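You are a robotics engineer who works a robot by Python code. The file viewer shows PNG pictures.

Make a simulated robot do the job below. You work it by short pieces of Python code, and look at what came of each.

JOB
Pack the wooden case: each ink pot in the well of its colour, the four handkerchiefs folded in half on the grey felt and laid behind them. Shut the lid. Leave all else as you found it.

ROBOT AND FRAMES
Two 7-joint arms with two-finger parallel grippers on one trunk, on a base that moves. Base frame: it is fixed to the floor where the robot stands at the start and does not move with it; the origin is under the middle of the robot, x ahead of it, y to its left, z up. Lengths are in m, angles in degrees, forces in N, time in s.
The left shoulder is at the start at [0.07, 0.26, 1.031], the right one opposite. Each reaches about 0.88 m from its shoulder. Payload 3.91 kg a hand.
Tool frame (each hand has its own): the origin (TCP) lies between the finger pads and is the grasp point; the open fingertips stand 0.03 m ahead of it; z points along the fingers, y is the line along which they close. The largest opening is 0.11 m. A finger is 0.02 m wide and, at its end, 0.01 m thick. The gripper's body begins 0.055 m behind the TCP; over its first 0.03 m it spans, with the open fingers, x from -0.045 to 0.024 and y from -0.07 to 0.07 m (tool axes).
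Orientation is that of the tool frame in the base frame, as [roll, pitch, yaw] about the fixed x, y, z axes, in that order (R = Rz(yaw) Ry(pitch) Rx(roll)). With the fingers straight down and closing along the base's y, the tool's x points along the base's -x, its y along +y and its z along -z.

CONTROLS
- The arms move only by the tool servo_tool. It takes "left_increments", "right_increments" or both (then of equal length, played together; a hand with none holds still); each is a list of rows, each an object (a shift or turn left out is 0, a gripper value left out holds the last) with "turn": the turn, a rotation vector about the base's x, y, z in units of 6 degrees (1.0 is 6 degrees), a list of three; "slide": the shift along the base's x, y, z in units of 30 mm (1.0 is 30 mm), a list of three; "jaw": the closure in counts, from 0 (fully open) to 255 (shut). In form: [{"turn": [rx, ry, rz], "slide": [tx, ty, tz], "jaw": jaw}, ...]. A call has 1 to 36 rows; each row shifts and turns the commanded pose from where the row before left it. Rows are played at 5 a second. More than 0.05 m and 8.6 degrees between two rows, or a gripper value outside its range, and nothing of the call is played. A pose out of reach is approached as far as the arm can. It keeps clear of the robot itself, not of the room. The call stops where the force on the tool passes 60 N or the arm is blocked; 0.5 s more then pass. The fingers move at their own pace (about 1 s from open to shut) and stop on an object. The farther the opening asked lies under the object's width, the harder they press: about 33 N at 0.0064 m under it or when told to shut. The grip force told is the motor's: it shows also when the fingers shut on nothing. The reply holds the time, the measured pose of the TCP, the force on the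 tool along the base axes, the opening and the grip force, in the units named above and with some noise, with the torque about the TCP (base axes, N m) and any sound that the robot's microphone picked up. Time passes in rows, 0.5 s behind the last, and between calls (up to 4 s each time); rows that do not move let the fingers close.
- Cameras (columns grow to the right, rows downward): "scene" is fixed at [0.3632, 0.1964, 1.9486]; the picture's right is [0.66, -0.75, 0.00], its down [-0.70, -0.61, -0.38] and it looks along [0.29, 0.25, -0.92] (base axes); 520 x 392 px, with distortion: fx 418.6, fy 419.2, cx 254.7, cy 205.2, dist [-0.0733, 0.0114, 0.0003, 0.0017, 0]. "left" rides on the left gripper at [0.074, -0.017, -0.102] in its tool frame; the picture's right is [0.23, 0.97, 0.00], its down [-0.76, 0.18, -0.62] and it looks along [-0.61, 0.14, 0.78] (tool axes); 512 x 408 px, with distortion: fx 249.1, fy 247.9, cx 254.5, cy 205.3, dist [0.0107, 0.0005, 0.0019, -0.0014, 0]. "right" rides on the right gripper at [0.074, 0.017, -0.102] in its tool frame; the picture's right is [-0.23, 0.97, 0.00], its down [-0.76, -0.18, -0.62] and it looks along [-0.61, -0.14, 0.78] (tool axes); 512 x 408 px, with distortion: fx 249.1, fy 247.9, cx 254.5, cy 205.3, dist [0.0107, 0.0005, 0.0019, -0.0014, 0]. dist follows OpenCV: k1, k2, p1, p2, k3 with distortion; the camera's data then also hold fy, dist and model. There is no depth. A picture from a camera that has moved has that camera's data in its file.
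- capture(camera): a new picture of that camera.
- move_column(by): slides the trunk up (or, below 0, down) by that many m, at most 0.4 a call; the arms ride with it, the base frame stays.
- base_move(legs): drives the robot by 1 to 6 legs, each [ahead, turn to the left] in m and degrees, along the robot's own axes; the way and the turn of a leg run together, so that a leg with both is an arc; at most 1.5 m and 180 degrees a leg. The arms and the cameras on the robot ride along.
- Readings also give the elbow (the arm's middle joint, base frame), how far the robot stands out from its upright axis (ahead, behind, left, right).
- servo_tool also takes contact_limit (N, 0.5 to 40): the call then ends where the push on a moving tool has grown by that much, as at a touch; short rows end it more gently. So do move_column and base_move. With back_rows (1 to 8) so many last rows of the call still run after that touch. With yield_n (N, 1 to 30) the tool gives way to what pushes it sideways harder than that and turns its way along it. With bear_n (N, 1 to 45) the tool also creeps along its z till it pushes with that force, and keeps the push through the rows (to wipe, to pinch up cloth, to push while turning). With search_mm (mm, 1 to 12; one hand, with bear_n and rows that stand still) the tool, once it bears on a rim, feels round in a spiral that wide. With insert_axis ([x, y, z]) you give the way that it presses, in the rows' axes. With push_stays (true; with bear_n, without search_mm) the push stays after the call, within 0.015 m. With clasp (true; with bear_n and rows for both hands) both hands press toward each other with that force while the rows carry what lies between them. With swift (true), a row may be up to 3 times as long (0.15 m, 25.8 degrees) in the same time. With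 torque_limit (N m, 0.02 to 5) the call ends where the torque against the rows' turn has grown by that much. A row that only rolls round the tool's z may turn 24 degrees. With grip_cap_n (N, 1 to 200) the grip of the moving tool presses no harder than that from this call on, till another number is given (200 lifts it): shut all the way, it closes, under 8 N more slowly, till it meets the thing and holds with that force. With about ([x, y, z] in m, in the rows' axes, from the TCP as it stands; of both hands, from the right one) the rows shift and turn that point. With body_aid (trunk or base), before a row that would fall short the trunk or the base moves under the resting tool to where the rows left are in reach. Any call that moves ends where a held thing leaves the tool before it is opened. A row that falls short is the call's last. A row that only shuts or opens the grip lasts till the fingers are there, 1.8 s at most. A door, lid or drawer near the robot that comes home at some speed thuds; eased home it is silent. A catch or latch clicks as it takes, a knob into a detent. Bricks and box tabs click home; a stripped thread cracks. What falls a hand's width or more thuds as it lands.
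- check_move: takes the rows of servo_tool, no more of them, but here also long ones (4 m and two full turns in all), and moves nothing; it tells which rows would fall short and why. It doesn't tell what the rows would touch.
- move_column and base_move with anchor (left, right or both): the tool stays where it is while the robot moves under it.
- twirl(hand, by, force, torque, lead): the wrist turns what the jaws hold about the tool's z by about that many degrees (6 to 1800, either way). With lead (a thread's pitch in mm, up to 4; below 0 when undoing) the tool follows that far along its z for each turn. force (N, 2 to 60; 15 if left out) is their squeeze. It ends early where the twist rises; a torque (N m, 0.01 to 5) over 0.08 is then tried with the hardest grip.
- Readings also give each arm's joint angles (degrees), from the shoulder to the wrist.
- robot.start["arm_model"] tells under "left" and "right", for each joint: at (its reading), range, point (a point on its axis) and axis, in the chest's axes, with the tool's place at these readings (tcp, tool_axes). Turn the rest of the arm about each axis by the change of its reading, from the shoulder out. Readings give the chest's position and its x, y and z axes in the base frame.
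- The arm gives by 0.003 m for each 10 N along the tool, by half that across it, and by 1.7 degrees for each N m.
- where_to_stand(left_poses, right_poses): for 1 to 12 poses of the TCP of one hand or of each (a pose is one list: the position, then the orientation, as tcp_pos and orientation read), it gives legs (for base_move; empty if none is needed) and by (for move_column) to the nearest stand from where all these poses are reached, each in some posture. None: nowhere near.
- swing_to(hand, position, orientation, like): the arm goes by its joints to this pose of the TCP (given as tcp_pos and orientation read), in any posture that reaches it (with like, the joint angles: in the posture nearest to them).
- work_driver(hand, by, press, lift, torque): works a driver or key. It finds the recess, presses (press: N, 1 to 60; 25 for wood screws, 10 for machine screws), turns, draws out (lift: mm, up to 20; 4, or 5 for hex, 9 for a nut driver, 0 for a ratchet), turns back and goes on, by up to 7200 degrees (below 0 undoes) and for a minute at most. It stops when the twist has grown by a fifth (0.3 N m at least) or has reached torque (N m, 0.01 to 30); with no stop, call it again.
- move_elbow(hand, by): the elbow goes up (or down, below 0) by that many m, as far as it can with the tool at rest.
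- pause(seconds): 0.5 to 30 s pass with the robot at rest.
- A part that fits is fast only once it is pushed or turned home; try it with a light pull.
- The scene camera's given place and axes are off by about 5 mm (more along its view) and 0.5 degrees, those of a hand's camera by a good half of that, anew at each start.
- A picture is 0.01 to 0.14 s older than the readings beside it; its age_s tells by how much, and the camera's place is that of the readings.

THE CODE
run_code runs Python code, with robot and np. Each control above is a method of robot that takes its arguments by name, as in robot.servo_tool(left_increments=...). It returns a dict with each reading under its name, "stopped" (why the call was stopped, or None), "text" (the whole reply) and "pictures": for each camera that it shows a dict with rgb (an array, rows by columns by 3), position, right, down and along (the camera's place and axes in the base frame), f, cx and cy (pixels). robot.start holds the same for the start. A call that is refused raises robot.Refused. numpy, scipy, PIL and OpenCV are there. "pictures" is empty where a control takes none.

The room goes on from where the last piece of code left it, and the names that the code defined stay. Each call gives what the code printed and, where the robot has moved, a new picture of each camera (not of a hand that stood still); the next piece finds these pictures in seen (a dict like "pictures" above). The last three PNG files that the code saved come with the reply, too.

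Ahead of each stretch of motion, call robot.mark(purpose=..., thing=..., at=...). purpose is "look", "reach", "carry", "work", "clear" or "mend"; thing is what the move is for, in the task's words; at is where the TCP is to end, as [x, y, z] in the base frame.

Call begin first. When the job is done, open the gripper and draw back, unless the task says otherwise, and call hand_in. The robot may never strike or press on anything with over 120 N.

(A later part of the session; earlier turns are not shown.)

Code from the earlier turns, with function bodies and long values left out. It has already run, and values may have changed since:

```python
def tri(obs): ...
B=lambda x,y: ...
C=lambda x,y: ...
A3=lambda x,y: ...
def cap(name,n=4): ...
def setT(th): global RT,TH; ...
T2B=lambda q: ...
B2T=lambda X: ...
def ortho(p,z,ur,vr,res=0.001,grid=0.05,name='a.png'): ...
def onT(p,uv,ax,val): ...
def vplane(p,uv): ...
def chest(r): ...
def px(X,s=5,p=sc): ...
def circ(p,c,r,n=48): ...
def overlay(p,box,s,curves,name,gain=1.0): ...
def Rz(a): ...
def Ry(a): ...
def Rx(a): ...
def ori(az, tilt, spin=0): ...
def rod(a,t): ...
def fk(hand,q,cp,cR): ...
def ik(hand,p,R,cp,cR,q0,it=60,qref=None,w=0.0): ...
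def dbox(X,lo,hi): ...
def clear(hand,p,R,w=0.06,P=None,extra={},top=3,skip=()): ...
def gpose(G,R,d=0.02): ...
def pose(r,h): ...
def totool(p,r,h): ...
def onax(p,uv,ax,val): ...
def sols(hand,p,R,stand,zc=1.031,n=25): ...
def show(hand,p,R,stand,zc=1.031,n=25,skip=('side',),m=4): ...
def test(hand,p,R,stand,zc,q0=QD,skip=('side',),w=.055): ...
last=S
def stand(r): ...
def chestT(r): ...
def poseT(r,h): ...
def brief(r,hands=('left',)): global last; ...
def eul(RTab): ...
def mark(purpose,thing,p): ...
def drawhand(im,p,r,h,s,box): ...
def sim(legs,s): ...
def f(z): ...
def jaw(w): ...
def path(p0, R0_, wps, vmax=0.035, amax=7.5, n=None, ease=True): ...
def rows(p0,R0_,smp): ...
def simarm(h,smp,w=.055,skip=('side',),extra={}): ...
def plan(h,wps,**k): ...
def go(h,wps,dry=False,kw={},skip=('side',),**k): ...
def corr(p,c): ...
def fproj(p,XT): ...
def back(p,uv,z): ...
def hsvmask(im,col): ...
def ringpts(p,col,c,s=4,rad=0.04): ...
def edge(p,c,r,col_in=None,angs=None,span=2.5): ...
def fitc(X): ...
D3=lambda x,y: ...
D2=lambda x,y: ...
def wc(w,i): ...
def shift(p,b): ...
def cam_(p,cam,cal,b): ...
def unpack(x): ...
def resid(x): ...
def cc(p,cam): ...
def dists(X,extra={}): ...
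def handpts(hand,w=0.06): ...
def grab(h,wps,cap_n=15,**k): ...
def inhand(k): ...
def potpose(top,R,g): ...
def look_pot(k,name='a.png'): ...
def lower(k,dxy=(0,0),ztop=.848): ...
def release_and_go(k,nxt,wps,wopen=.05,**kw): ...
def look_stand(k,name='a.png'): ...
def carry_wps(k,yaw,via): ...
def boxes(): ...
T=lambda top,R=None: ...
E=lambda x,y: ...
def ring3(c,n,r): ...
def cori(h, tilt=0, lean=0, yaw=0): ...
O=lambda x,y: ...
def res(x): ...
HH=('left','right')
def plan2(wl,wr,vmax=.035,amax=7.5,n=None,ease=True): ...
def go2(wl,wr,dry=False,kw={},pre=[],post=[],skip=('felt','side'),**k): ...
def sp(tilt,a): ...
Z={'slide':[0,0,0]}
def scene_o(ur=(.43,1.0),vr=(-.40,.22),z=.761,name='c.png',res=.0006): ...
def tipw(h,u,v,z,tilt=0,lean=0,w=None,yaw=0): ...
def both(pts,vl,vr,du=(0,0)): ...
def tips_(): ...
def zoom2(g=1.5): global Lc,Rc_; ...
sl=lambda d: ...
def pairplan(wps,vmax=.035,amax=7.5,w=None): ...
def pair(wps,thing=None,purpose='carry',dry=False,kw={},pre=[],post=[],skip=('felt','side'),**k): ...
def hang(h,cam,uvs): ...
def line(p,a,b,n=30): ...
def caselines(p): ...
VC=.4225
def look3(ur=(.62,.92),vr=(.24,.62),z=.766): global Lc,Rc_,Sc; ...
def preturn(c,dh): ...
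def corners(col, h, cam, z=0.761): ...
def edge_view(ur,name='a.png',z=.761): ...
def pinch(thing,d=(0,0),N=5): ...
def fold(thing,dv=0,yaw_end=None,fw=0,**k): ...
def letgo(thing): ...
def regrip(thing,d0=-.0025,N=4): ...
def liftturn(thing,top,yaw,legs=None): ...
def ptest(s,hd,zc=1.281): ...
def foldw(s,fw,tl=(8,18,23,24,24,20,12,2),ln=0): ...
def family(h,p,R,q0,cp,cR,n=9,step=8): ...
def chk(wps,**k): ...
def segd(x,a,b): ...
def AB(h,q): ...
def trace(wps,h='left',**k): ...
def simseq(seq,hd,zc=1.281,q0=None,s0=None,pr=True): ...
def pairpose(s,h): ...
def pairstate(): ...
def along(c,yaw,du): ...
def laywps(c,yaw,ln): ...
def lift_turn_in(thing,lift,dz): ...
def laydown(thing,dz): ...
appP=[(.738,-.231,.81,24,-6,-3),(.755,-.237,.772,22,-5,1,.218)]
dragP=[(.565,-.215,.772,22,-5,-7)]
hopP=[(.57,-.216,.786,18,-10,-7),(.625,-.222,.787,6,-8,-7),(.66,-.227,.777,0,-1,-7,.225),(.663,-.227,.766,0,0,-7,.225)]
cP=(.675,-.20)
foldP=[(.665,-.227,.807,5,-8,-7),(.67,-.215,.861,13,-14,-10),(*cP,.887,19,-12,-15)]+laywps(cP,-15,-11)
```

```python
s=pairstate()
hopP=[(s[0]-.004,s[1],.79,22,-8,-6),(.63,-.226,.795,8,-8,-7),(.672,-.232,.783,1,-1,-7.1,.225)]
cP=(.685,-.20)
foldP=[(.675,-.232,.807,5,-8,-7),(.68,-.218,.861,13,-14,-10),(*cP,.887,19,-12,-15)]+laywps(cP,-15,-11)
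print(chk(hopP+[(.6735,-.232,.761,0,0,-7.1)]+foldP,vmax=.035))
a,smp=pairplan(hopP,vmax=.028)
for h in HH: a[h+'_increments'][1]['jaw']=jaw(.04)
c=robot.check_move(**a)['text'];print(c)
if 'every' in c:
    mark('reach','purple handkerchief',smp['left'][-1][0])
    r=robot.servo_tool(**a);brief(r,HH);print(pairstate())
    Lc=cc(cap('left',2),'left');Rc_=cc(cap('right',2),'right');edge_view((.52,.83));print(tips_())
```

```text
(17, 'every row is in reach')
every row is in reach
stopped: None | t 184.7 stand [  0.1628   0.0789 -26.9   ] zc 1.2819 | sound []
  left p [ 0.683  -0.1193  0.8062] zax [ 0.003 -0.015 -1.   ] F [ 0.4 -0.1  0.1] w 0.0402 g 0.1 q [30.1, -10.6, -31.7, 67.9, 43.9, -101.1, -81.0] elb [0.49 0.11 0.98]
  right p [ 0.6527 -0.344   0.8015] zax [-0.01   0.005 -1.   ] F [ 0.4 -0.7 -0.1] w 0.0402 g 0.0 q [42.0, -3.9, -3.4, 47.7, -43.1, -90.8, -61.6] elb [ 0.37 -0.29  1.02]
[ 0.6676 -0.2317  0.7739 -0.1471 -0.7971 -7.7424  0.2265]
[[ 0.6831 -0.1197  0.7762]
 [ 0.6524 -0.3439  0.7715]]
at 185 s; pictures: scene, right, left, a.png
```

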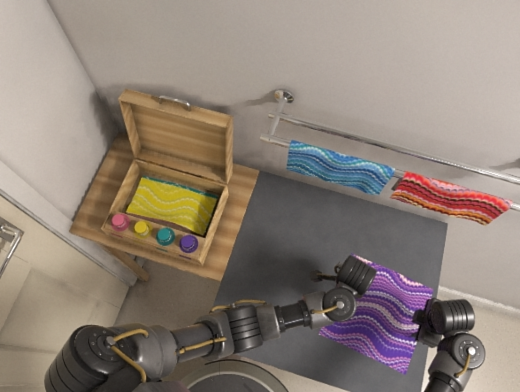

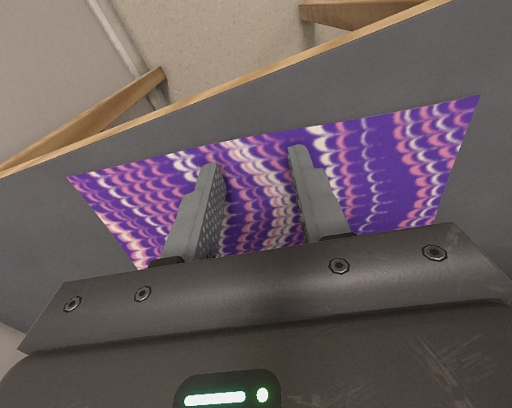

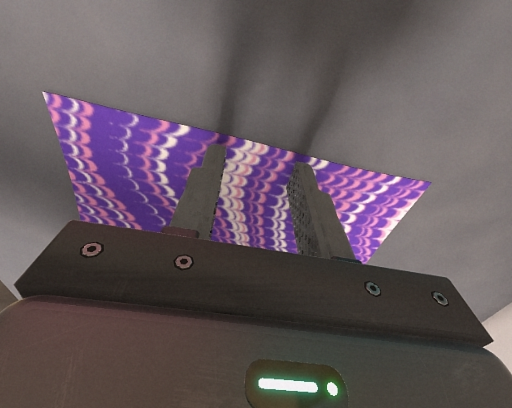

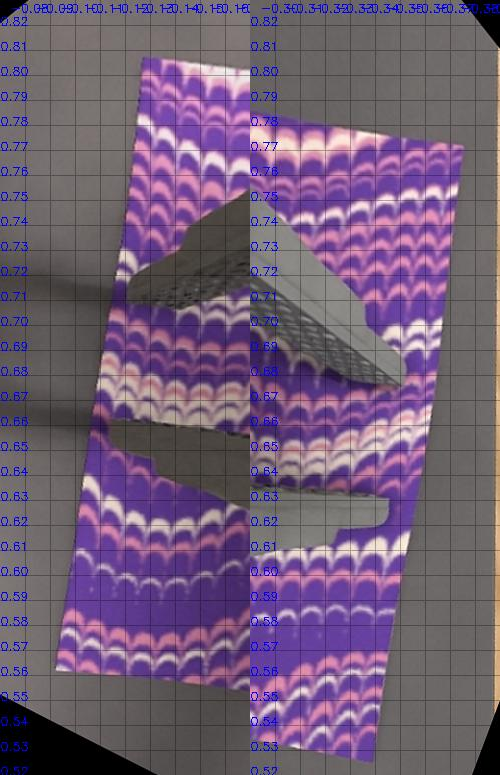

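```python
a=back(Lc,[(42,92),(431,182)],.761);b=back(Rc_,[(480,95),(66,178)],.761);print(a,b)
mL,mR=a.mean(0)[:2],b.mean(0)[:2]+[0,-.002];d=mL-mR;yw=np.degrees(np.arctan2(-d[0],d[1]));c=(mL+mR)/2;print(c,yw,np.linalg.norm(d))
r=go2([tipw('left',*(c+(Rz(yw)@[0,.1125,0])[:2]),.766,0,0,None,yw)],[tipw('right',*(c-(Rz(yw)@[0,.1125,0])[:2]),.766,0,0,None,yw)],n=1)
r=pinch('purple handkerchief')
Lc=cc(cap('left',2),'left');Rc_=cc(cap('right',2),'right');edge_view((.52,.83));print(tips_())
```

```text
[[ 0.562  -0.0926  0.761 ]
 [ 0.8072 -0.127   0.761 ]] [[ 0.5252 -0.3384  0.761 ]
 [ 0.7725 -0.3745  0.761 ]]
[ 0.6667 -0.2341] -8.194056629955353 0.25121181499832773
1 rows [((0.137, 'rail', 'wr'), np.float64(0.0), array([ 30., -12., -31.,  65.,  43., -99., -82.])), ((0.169, 'rail', 'wr'), np.float64(0.0001), array([ 41.,  -3.,  -4.,  49., -43., -90., -61.]))] every row is in reach
stopped: None | t 186.0 stand [  0.1628   0.0789 -26.9   ] zc 1.2819 | sound []
  left p [ 0.6825 -0.1233  0.7952] zax [-0.002 -0.001 -1.   ] F [0.2 0.  0.2] w 0.0402 g 0.1 q [30.3, -11.9, -30.3, 64.6, 42.3, -98.7, -81.6] elb [0.49 0.1  0.98]
  right p [ 0.6513 -0.3451  0.7957] zax [-0.007 -0.002 -1.   ] F [ 0.4 -0.3  0. ] w 0.0402 g 0.0 q [41.6, -3.5, -4.6, 47.7, -42.1, -89.7, -60.9] elb [ 0.36 -0.29  1.02]
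stopped: None | t 188.6 stand [  0.1628   0.0789 -26.9   ] zc 1.2819 | sound []
  left p [ 0.6824 -0.1238  0.7913] zax [ 0.001 -0.004 -1.   ] F [0.4 0.2 4.9] w 0.0019 g 33.4 q [30.1, -12.3, -29.5, 63.8, 41.8, -97.4, -81.7] elb [0.49 0.1  0.98]
  right p [ 0.6511 -0.3453  0.7913] zax [-0.006 -0.003 -1.   ] F [-0.9  0.1  4.1] w 0.0019 g 32.9 q [41.8, -3.2, -5.6, 46.5, -41.5, -88.3, -61.1] elb [ 0.36 -0.29  1.02]
[[ 0.6824 -0.1239  0.7613]
 [ 0.6509 -0.3454  0.7613]]
at 189 s; pictures: scene, right, left, a.png
```

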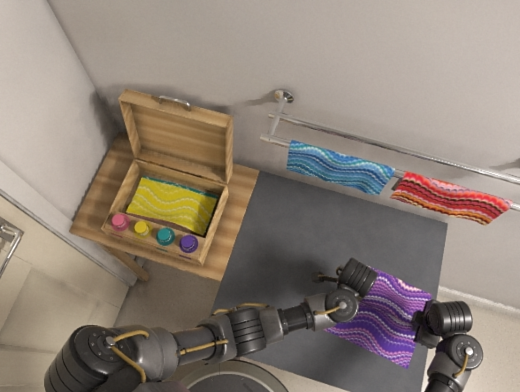

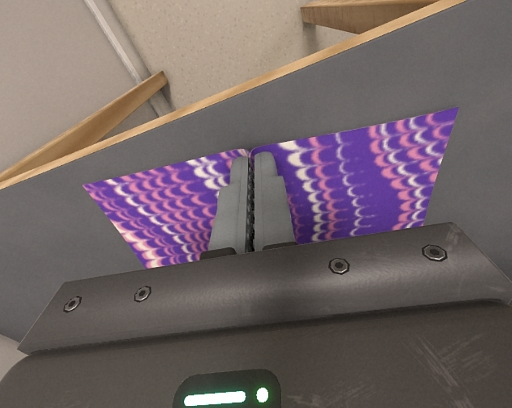

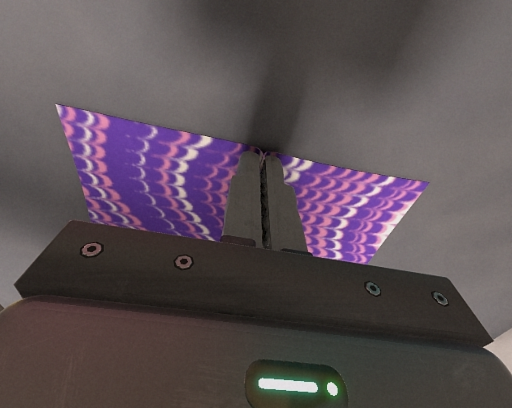

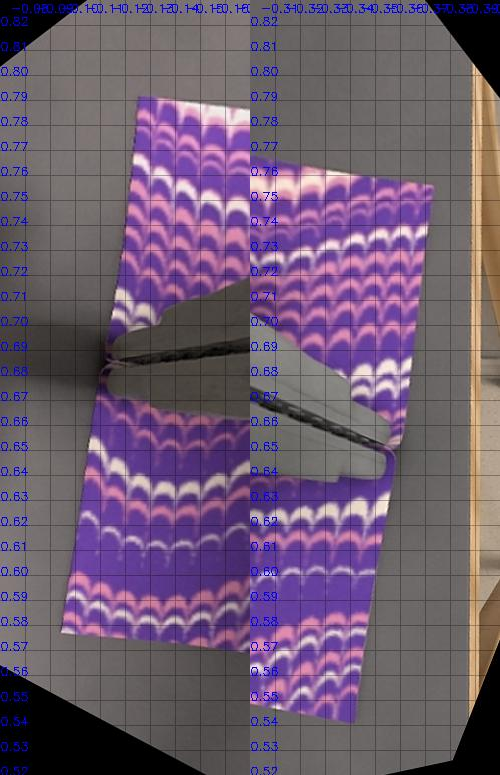

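```python
def laywps(c,yaw,ln):
    return [(*along(c,yaw,du),z,t,l*ln,yaw) for du,z,t,l in ((-.008,.877,21,1),(-.033,.875,22,1),(-.067,.864,22,1),(-.102,.833,18,.9),(-.128,.799,10,.6),(-.146,.770,2,0))]
cP=(.685,-.205)
foldP=[(.668,-.234,.807,5,-8,-8),(.674,-.224,.861,13,-14,-10),(*cP,.885,19,-12,-15)]+laywps(cP,-15,-11)
r=pair(foldP,'purple handkerchief','work',vmax=.022)
if r: zoom2(1.5)
```

```text
18 rows [((0.118, 'cR', 'upper'), np.float64(0.0), array([  18.,    3.,  -52.,   97.,   45., -111.,  -71.])), ((0.171, 'rail', 'wr'), np.float64(0.0), array([  14.,  -16.,   12.,   94.,  -55., -111.,  -58.]))] every row is in reach
stopped: None | t 195.2 stand [  0.1628   0.0789 -26.9   ] zc 1.2828 | sound []
  left p [ 0.5721 -0.0587  0.7982] zax [ 0.033 -0.007 -0.999] F [ 0.  -0.2  0.3] w 0.0019 g 33.0 q [17.6, 2.8, -51.1, 96.5, 43.5, -110.1, -69.7] elb [0.46 0.21 0.93]
  right p [ 0.514  -0.2751  0.7973] zax [ 0.036 -0.006 -0.999] F [ 0.5 -0.2  0.2] w 0.0019 g 32.7 q [66.5, 21.9, -98.3, 90.7, -71.3, -23.5, 54.9] elb [ 0.35 -0.44  1.13]
pair [  0.5441  -0.1671   0.7678   2.0003   0.1136 -15.0094   0.224 ]
at 195 s; pictures: scene, right, left, a.png, b.png
```

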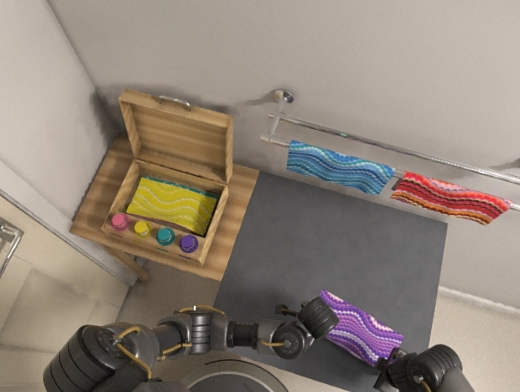

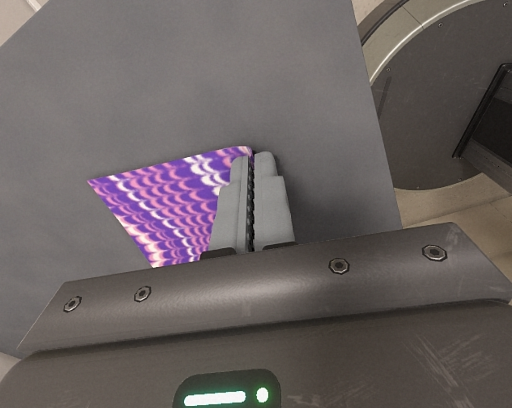

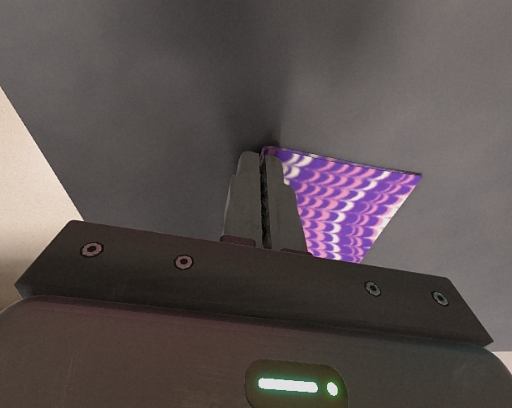

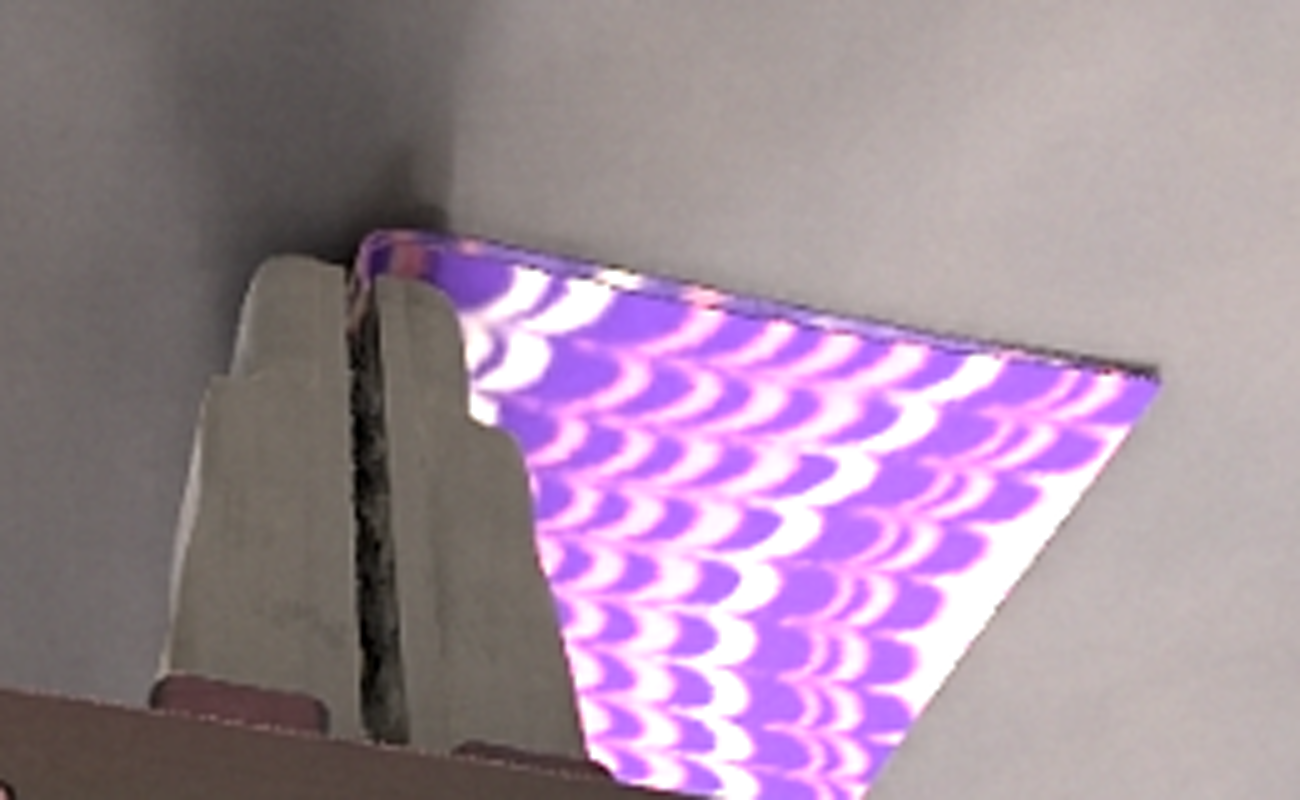

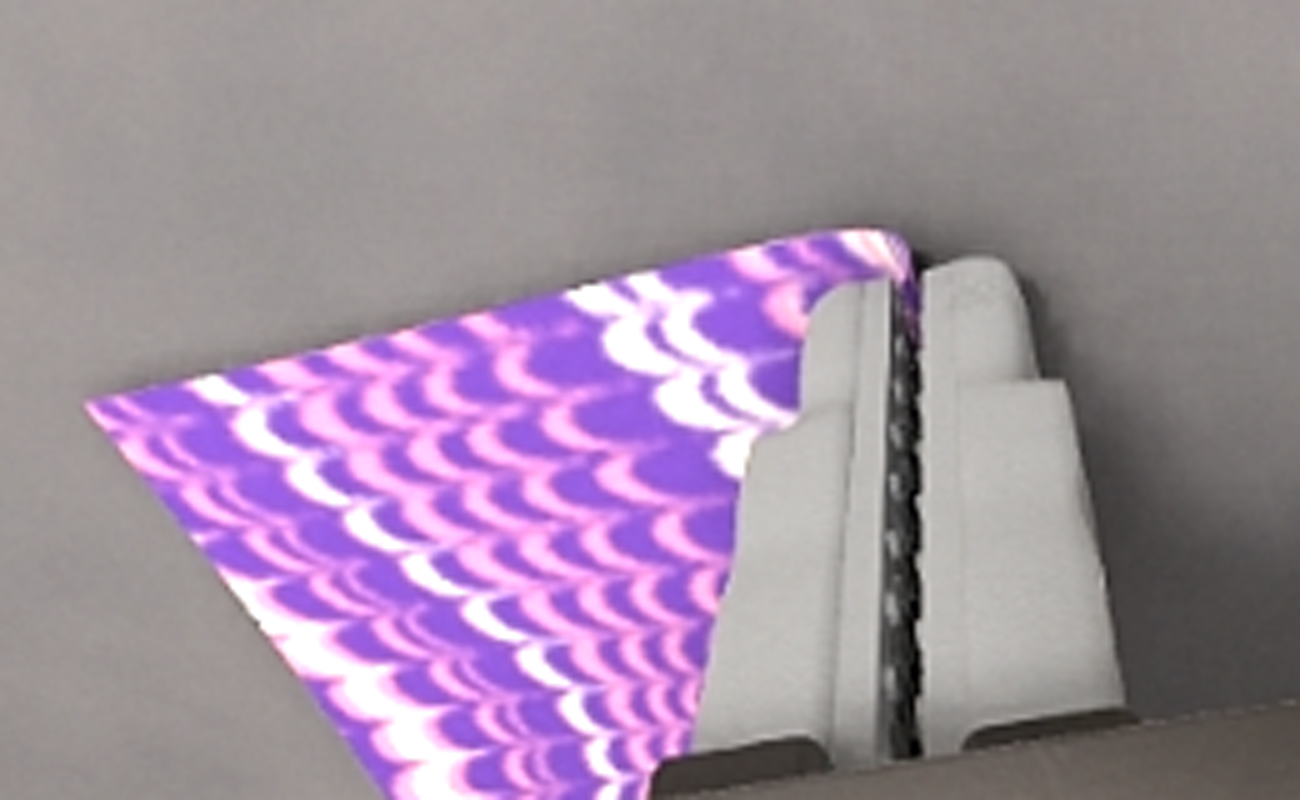

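```python
r=letgo('purple handkerchief');zoom2(1.4)
s=pairstate()
liftP=[(*along(s[:2],s[5],.024),.815,13,-12,s[5]),(*along(s[:2],s[5],.066),.875,27,-16,s[5]-2),(.68,-.16,.975,38,-8,-24)]
print(chk(liftP,vmax=.032))
q=simseq(liftP,stand(last)[2]);s1=np.r_[liftP[-1],s[6]];dh=20.5-stand(last)[2];s1[:2]=preturn(s1[:2],-dh);s1[5]+=dh;print(s1)
q=simseq([(.765,.40,.975,38,0,8),(.825,VC,.958,37,0,0),(.858,VC,.898,36,0,0),(.8,VC,.85,27,0,0),(.759,VC,.794,9,0,0)],20.5,q0=q,s0=s1)
```

```text
stopped: None | t 196.5 stand [  0.1628   0.0789 -26.9   ] zc 1.2828 | sound []
  left p [ 0.5684 -0.0576  0.7987] zax [ 0.033 -0.007 -0.999] F [ 0.2 -0.1  0.4] w 0.0319 g 0.1 q [17.5, 3.1, -51.7, 97.3, 43.4, -110.4, -68.9] elb [0.46 0.21 0.93]
  right p [ 0.5099 -0.274   0.7986] zax [ 0.036 -0.006 -0.999] F [ 0.2 -0.4 -0.4] w 0.0319 g 0.0 q [66.5, 22.3, -98.2, 91.9, -71.7, -23.9, 55.8] elb [ 0.35 -0.44  1.13]
(11, 'every row is in reach')
   [0.56, -0.17, 0.82, 13.0, -12.0, -15.11] [14, 6, -48, 110, 46, -102, -72] A0.087 y0.27 e0.000 [70, 25, -97, 102, -72, -32, 61] A0.165 y0.40 e0.000
   [0.6, -0.18, 0.88, 27.0, -16.0, -17.11] [20, 11, -54, 117, 45, -96, -64] A0.097 y0.31 e0.000 [74, 27, -96, 111, -72, -43, 68] A0.161 y0.40 e0.000
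   [0.68, -0.16, 0.98, 38.0, -8.0, -24.0] [32, 16, -49, 120, 41, -103, -71] A0.093 y0.34 e0.000 [90, 14, -102, 111, -82, -42, 95] A0.161 y0.32 e0.000
[ 0.6887  0.2979  0.975  38.     -8.     23.4     0.2241]
   [0.76, 0.4, 0.98, 38.0, 0.0, 8.0] [36, -7, -5, 92, 38, -90, -133] A0.119 y0.21 e0.000 [89, -4, -102, 76, -80, -36, 93] A0.169 y0.21 e0.000
   [0.82, 0.42, 0.96, 37.0, 0.0, 0.0] [49, -14, 16, 67, 25, -78, -143] A0.164 y0.18 e0.000 [87, -11, -104, 51, -74, -31, 83] A0.171 y0.16 e0.000
   [0.86, 0.42, 0.9, 36.0, 0.0, 0.0] [53, -14, 23, 47, 18, -63, -141] A0.174 y0.18 e0.000 [81, -15, -109, 33, -61, -25, 70] A0.172 y0.13 e0.000
   [0.8, 0.42, 0.85, 27.0, 0.0, 0.0] [47, -12, 16, 53, 25, -71, -143] A0.176 y0.19 e0.000 [77, -15, -106, 37, -64, -23, 73] A0.173 y0.14 e0.000
   [0.76, 0.42, 0.79, 9.0, 0.0, 0.0] [53, -8, 8, 30, 28, -73, -137] A0.172 y0.21 e0.000 [78, -21, -140, 31, -51, 21, 89] A0.173 y0.11 e0.007
at 197 s; pictures: scene, right, left, a.png, b.png
```

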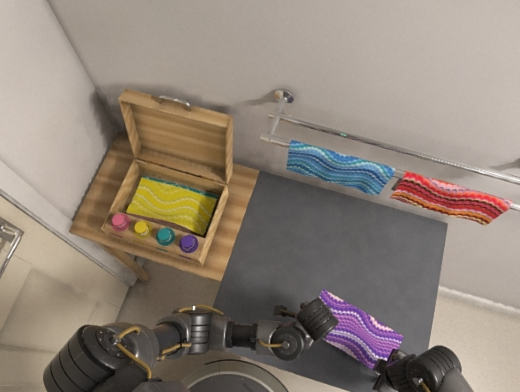

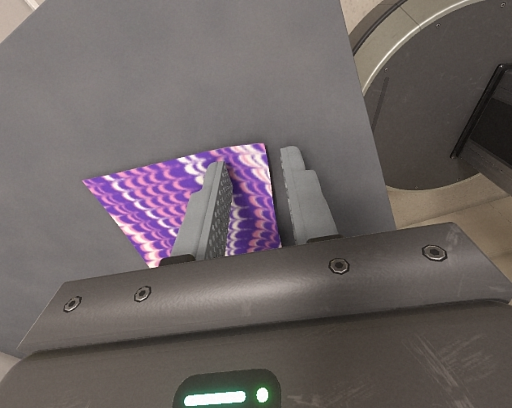

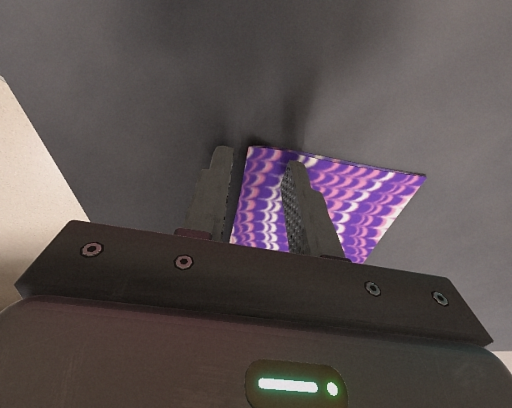

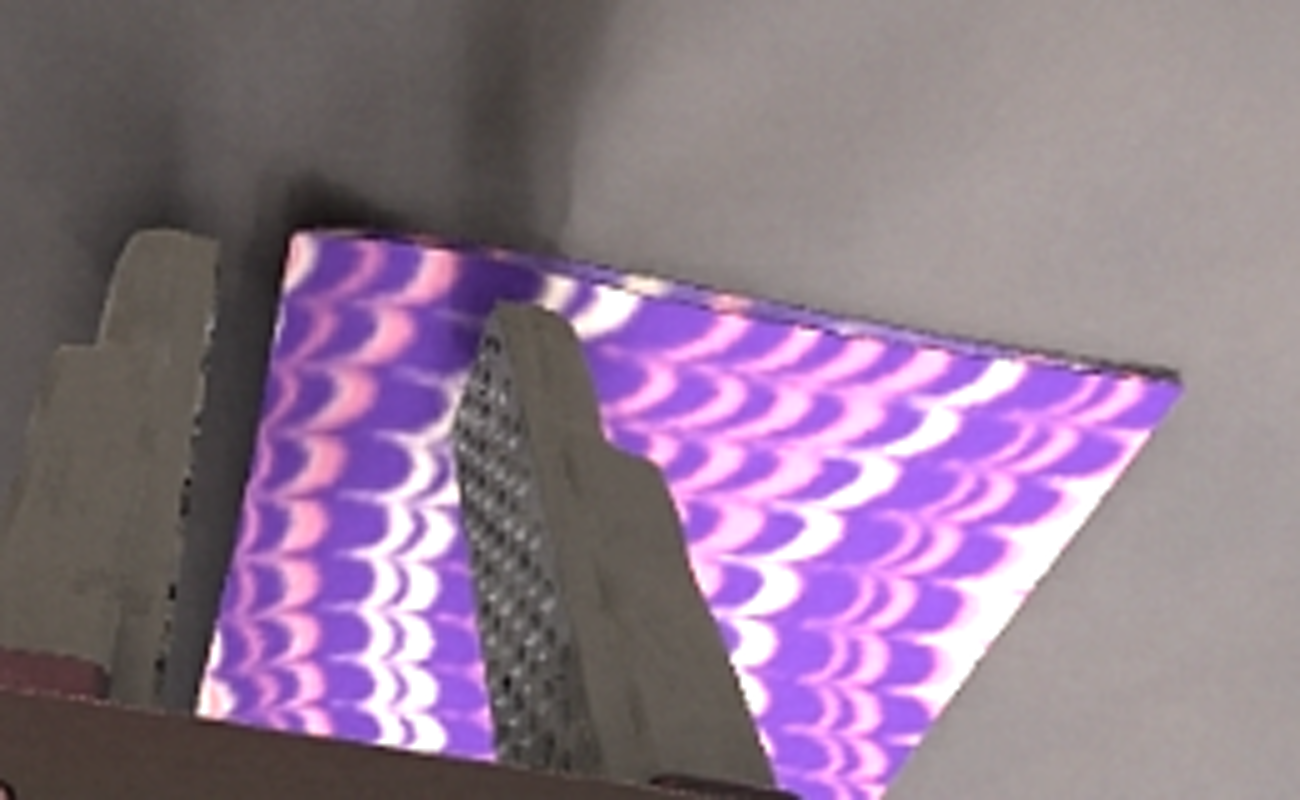

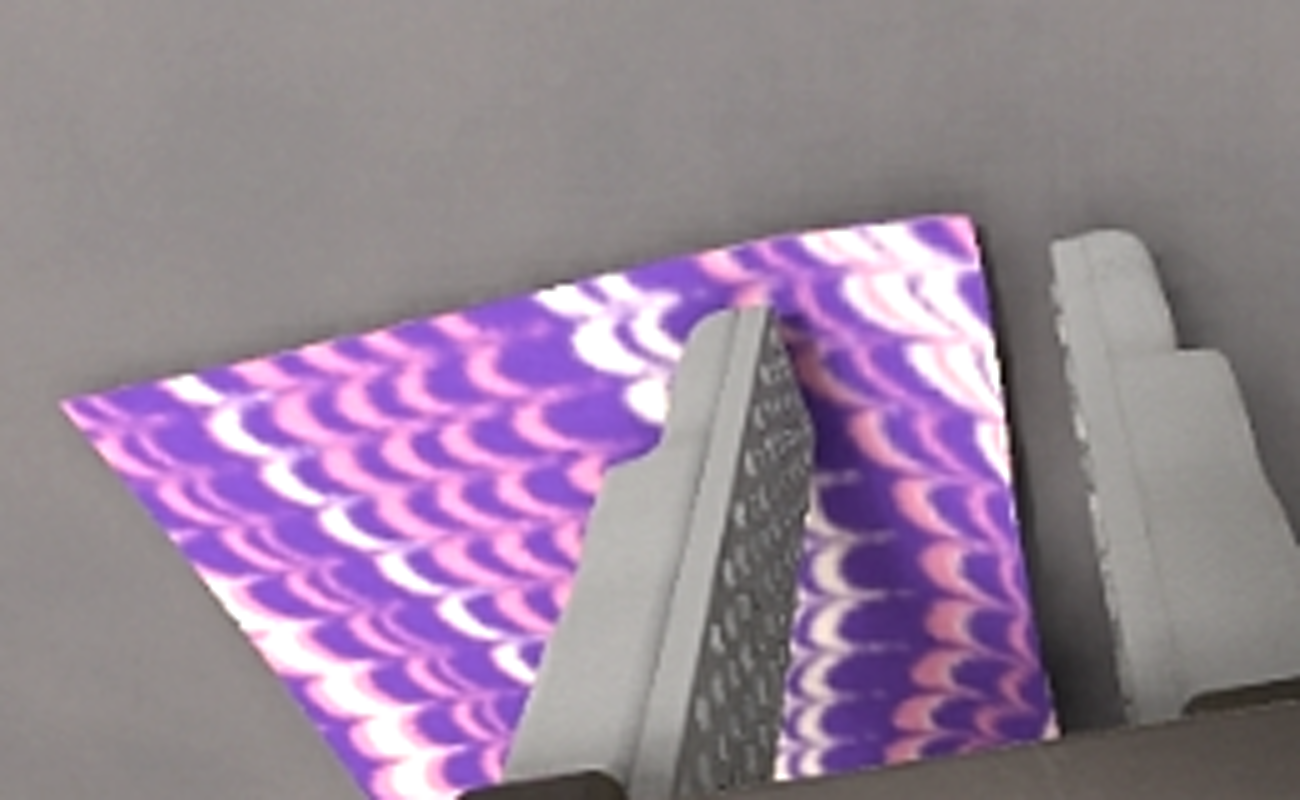

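```python
r=regrip('purple handkerchief',d0=-.0025);zoom2(1.4)
s=pairstate()
liftP=[(*along(s[:2],s[5],.012),.815,13,-12,s[5]),(*along(s[:2],s[5],.055),.875,27,-16,s[5]-2),(.68,-.16,.975,38,-8,-24)]
q_=simseq(liftP,stand(last)[2],pr=False)
for hd in (22,24):
    s1=np.r_[liftP[-1],s[6]];dh=hd-stand(last)[2];s1[:2]=preturn(s1[:2],-dh);s1[5]+=dh;print(hd)
    simseq([(.765,.40,.975,38,0,8),(.825,VC,.958,37,0,0),(.856,VC,.885,37,0,0),(.8,VC,.85,29,0,0),(.759,VC,.796,12,0,0)],hd,q0=q_,s0=s1)
```

```text
stopped: None | t 199.2 stand [  0.1628   0.0789 -26.9   ] zc 1.2828 | sound []
  left p [ 0.5792 -0.0608  0.7916] zax [ 0.031 -0.006 -1.   ] F [-0.6  1.4  6.7] w 0.0019 g 32.5 q [17.3, 1.7, -48.9, 94.2, 42.8, -108.5, -71.4] elb [0.46 0.21 0.93]
  right p [ 0.5205 -0.277   0.793 ] zax [ 0.036 -0.006 -0.999] F [ 0.2 -0.1 -0.4] w 0.0019 g 33.2 q [66.3, 21.3, -98.2, 88.2, -70.6, -23.0, 52.8] elb [ 0.35 -0.43  1.13]
22
   [0.76, 0.4, 0.98, 38.0, 0.0, 8.0] [36, -9, -5, 90, 36, -89, -132] A0.119 y0.20 e0.000 [90, -2, -102, 78, -81, -35, 95] A0.169 y0.22 e0.000
   [0.82, 0.42, 0.96, 37.0, 0.0, 0.0] [49, -15, 15, 65, 23, -77, -141] A0.164 y0.17 e0.000 [88, -9, -104, 54, -75, -31, 86] A0.171 y0.17 e0.000
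   [0.86, 0.42, 0.88, 37.0, 0.0, 0.0] [53, -14, 24, 44, 15, -59, -139] A0.174 y0.18 e0.000 [80, -12, -111, 38, -61, -28, 74] A0.172 y0.15 e0.000
   [0.8, 0.42, 0.85, 29.0, 0.0, 0.0] [46, -13, 17, 53, 22, -69, -142] A0.176 y0.18 e0.000 [78, -12, -107, 43, -65, -26, 78] A0.173 y0.15 e0.000
   [0.76, 0.42, 0.8, 12.0, 0.0, 0.0] [52, -9, 8, 34, 27, -72, -137] A0.173 y0.20 e0.000 [71, -21, -108, 15, -65, -5, 62] A0.174 y0.10 e0.000
24
   [0.76, 0.4, 0.98, 38.0, 0.0, 8.0] [37, -11, -5, 88, 35, -88, -132] A0.120 y0.19 e0.000 [91, 0, -104, 81, -82, -35, 98] A0.170 y0.23 e0.000
   [0.82, 0.42, 0.96, 37.0, 0.0, 0.0] [50, -16, 15, 62, 21, -75, -140] A0.164 y0.16 e0.000 [88, -6, -105, 58, -76, -30, 89] A0.172 y0.19 e0.000
   [0.86, 0.42, 0.88, 37.0, 0.0, 0.0] [55, -15, 23, 38, 13, -56, -137] A0.174 y0.18 e0.000 [81, -9, -111, 43, -62, -28, 78] A0.173 y0.17 e0.000
   [0.8, 0.42, 0.85, 29.0, 0.0, 0.0] [48, -14, 16, 49, 20, -67, -140] A0.176 y0.17 e0.000 [78, -8, -108, 48, -66, -27, 82] A0.174 y0.18 e0.000
   [0.76, 0.42, 0.8, 12.0, 0.0, 0.0] [55, -10, 8, 27, 23, -69, -135] A0.173 y0.20 e0.000 [73, -13, -106, 29, -65, -9, 69] A0.175 y0.15 e0.000
at 199 s; pictures: scene, right, left, a.png, b.png
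```

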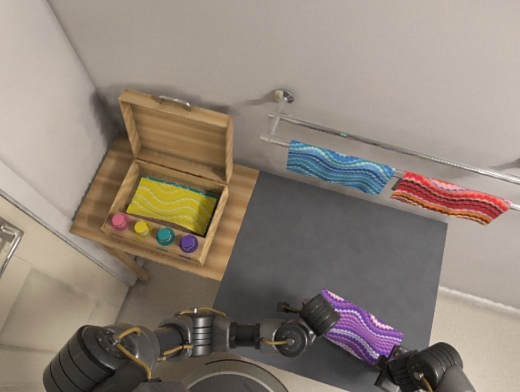

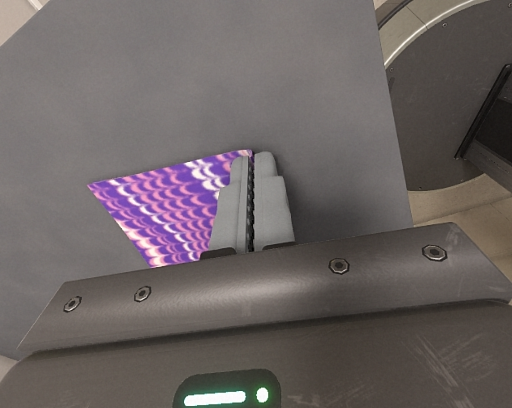

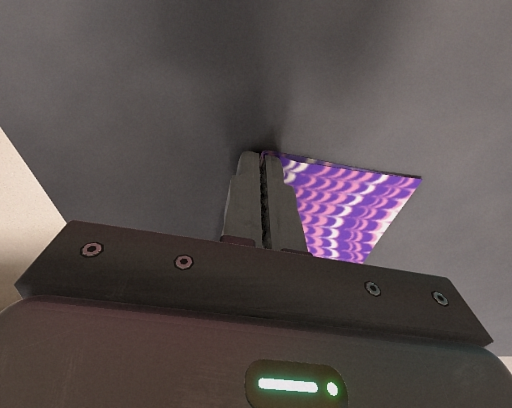

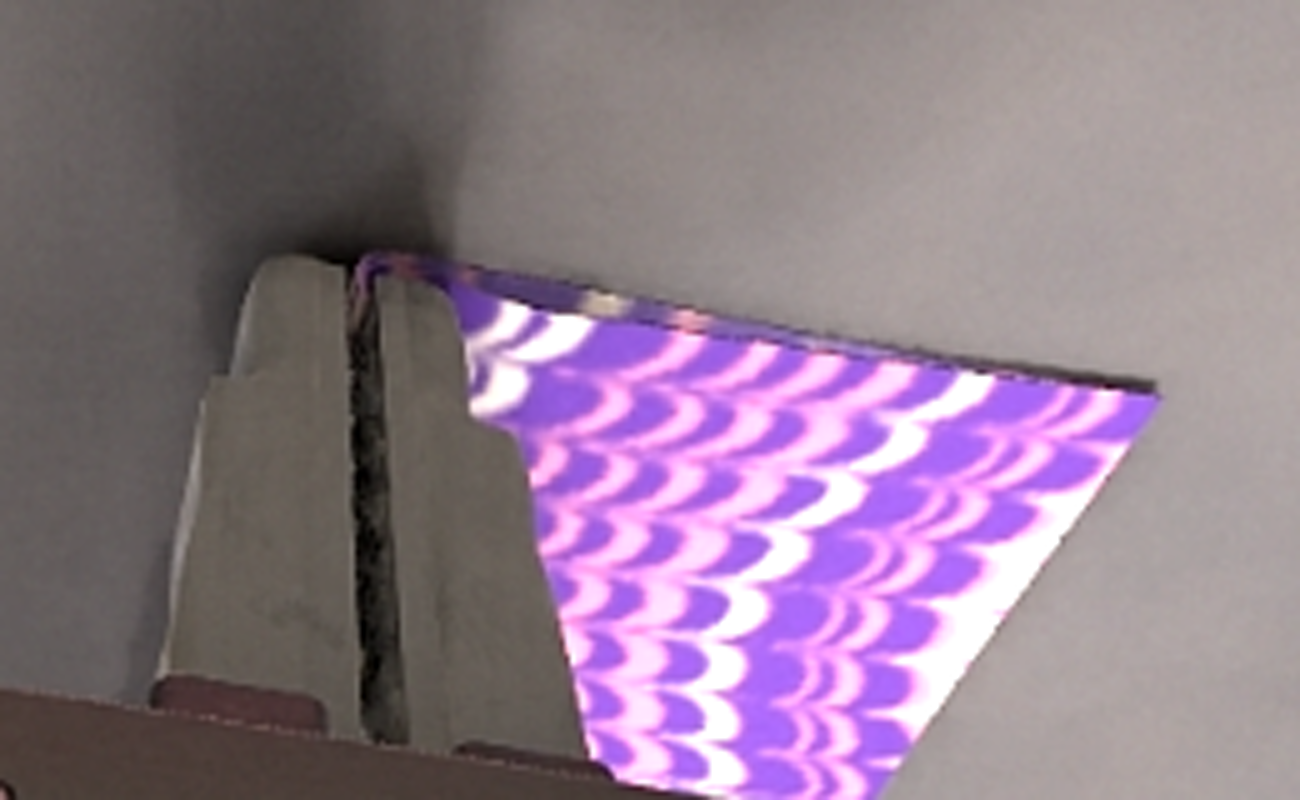

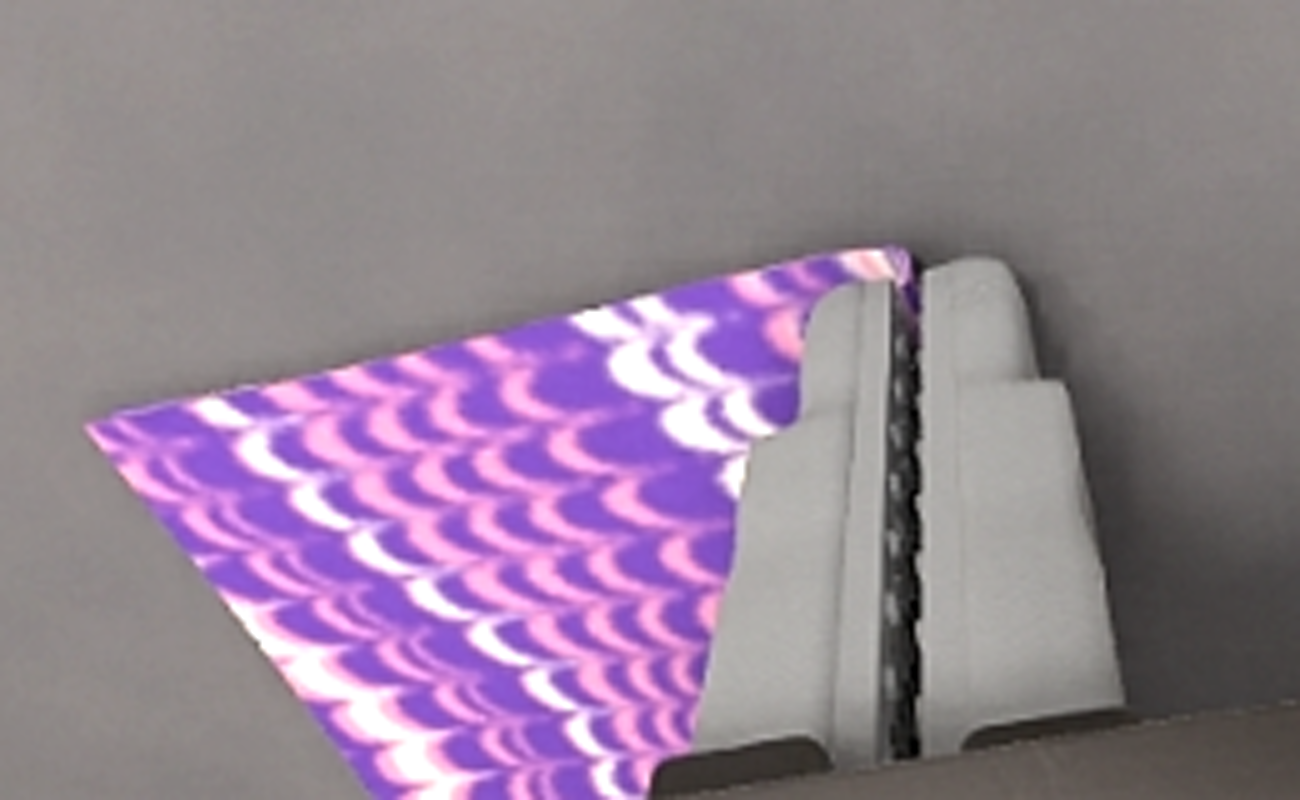

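```python
thing='purple handkerchief'
r=pair(liftP,thing,vmax=.032);assert r and r['stopped'] is None
dh=23.4-stand(last)[2];c=preturn(tips_()[0],-dh);mark('carry',thing,[c[0],c[1],.998])
r=robot.base_move(legs=[[0,dh]]);brief(r,HH);print(pairstate());assert r['stopped'] is None
dz=.009
inn=[(.765,.40,.975,38,0,9),(.825,VC,.955+dz,37,0,0),(.856,VC,.892+dz,37,0,0)]
layP=[(.856,VC,.871+dz,37),(.831,VC,.862+dz,34),(.798,VC,.841+dz,28),(.772,VC,.812+dz,20),(.759,VC,.787+dz,12)]
outP=[(.762,VC,.83,14),(.752,VC,.888,22)]
c=chk(inn+layP+outP);print(c)
if 'every' in c[1]: r=pair(inn,thing,vmax=.036)
```

```text
11 rows [((0.101, 'pot_purple', 'upper'), np.float64(0.0), array([  31.,   17.,  -49.,  121.,   40., -103.,  -71.])), ((0.233, 'rail', 'fing'), np.float64(0.0002), array([  90.,   14., -102.,  111.,  -82.,  -43.,   96.]))] every row is in reach
stopped: None | t 202.0 stand [  0.1628   0.0789 -26.9   ] zc 1.2822 | sound []
  left p [ 0.7094 -0.049   0.9973] zax [ 0.519 -0.348 -0.781] F [-0.  -0.3  0.4] w 0.0019 g 32.8 q [31.5, 16.9, -49.4, 120.7, 40.0, -102.7, -70.2] elb [0.57 0.26 0.98]
  right p [ 0.618  -0.2555  0.9988] zax [ 0.562 -0.249 -0.789] F [ 0.3  0.4 -0.3] w 0.0019 g 32.2 q [98.6, 10.4, -115.5, 112.3, -70.0, -38.5, 98.6] elb [ 0.42 -0.39  1.33]
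pair [  0.6802  -0.1605   0.9744  37.9488  -7.9131 -23.8831   0.2241]
stopped: None | t 205.0 stand [ 0.1646  0.0766 22.6   ] zc 1.2822 | sound []
  left p [0.6119 0.413  0.9966] zax [ 0.601  0.171 -0.781] F [-0.  -0.1  0.5] w 0.0019 g 33.1 q [31.3, 16.9, -49.3, 120.7, 39.9, -102.6, -70.4] elb [0.29 0.51 0.98]
  right p [0.7106 0.2098 0.9985] zax [ 0.554  0.269 -0.788] F [ 0.2  0.5 -0.3] w 0.0019 g 33.2 q [98.5, 10.4, -115.5, 112.3, -70.1, -38.7, 98.7] elb [ 0.69 -0.03  1.32]
[ 0.6782  0.3187  0.974  38.0002 -7.8975 25.8968  0.2241]
(19, 'every row is in reach')
11 rows [((0.043, 'lid', 'fing'), np.float64(0.0002), array([  54.,  -15.,   23.,   45.,   16.,  -61., -139.])), ((0.041, 'lid', 'fing'), np.float64(0.0), array([  85.,  -13., -121.,   44.,  -61.,  -19.,   85.]))] every row is in reach
stopped: None | t 207.7 stand [ 0.1646  0.0766 22.5   ] zc 1.2832 | sound []
  left p [0.8375 0.5336 0.9253] zax [ 0.603  0.005 -0.798] F [ 0.1 -0.   0.5] w 0.0019 g 33.0 q [53.1, -14.0, 20.2, 45.4, 12.6, -61.4, -134.7] elb [0.45 0.39 1.08]
  right p [0.8378 0.3099 0.9254] zax [ 0.602  0.003 -0.799] F [0.3 0.3 0.6] w 0.0019 g 33.1 q [84.5, -12.0, -118.9, 43.6, -61.7, -21.0, 82.8] elb [0.62 0.1  1.23]
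pair [ 0.8557  0.4218  0.9014 37.0496  0.2947  0.0747  0.2237]
at 208 s; pictures: scene, right, left
```

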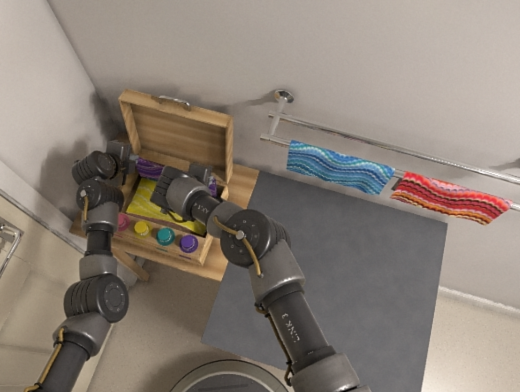

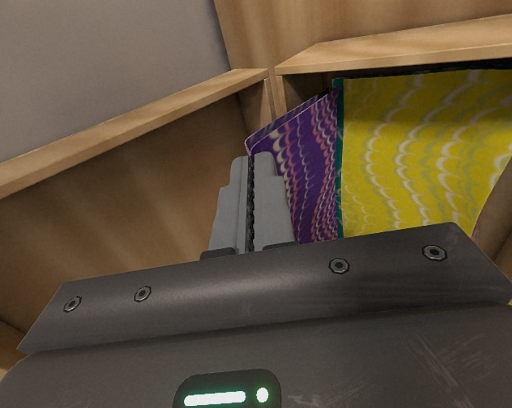

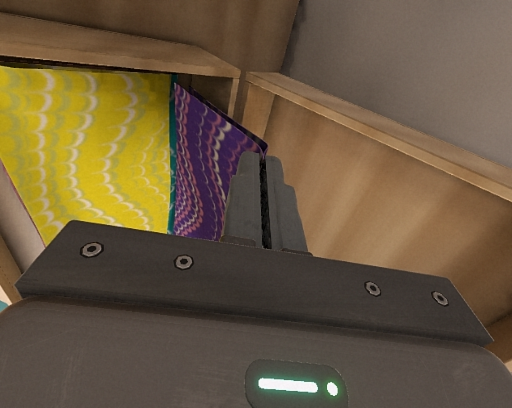

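```python
layP=[(.853,VC,.871+dz,37),(.829,VC,.862+dz,34),(.797,VC,.841+dz,28),(.771,VC,.812+dz,20),(.758,VC,.786+dz,12)]
r=pair(layP,thing,vmax=.022);assert r and r['stopped'] is None
r=pair(outP,thing,'clear',pre=[{'jaw':jaw(.030)}],vmax=.028);look3(z=.774)
```

```text
9 rows [((0.017, 'pot_pink', 'body'), np.float64(0.0001), array([  51.,   -9.,    6.,   34.,   21.,  -72., -132.])), ((0.017, 'pot_purple', 'body'), np.float64(0.0002), array([  74.,  -18., -117.,   25.,  -62.,    1.,   73.]))] every row is in reach
stopped: None | t 211.0 stand [ 0.1646  0.0766 22.5   ] zc 1.2822 | sound []
  left p [0.7515 0.5356 0.8244] zax [ 0.206  0.001 -0.979] F [0.2 0.  0.4] w 0.0019 g 33.1 q [51.4, -8.7, 6.6, 33.7, 21.3, -72.5, -132.4] elb [0.44 0.42 1.07]
  right p [0.7522 0.3112 0.8238] zax [ 0.211 -0.004 -0.977] F [0.2 0.  0.2] w 0.0019 g 32.6 q [73.2, -18.2, -115.4, 23.6, -63.2, -0.5, 70.9] elb [0.58 0.13 1.17]
pair [ 0.7581  0.4233  0.7948 12.0495  0.034   0.2133  0.2245]
5 rows [((0.022, 'cL', 'fing'), np.float64(0.0), array([  43.,   -9.,    2.,   66.,   29.,  -88., -139.])), ((0.019, 'cR', 'fing'), np.float64(0.0001), array([  84.,   -9., -107.,   58.,  -74.,  -19.,   90.]))] every row is in reach
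stopped: None | t 213.2 stand [ 0.1646  0.0766 22.5   ] zc 1.2812 | sound []
  left p [0.7411 0.5345 0.9155] zax [ 0.376  0.004 -0.927] F [ 0.6 -0.3  0.4] w 0.03 g 0.0 q [43.0, -9.2, 2.0, 66.0, 30.9, -87.9, -140.3] elb [0.41 0.4  1.03]
  right p [0.7419 0.3103 0.9162] zax [ 0.373  0.006 -0.928] F [ 0.1  0.2 -0.2] w 0.0297 g 0.1 q [85.2, -8.9, -109.3, 58.7, -72.0, -16.5, 92.2] elb [0.63 0.09 1.24]
pair [ 0.7527  0.4225  0.888  22.      0.1501  0.1766  0.2242]
at 213 s; pictures: scene, right, left, a.png, b.png, c.png
```

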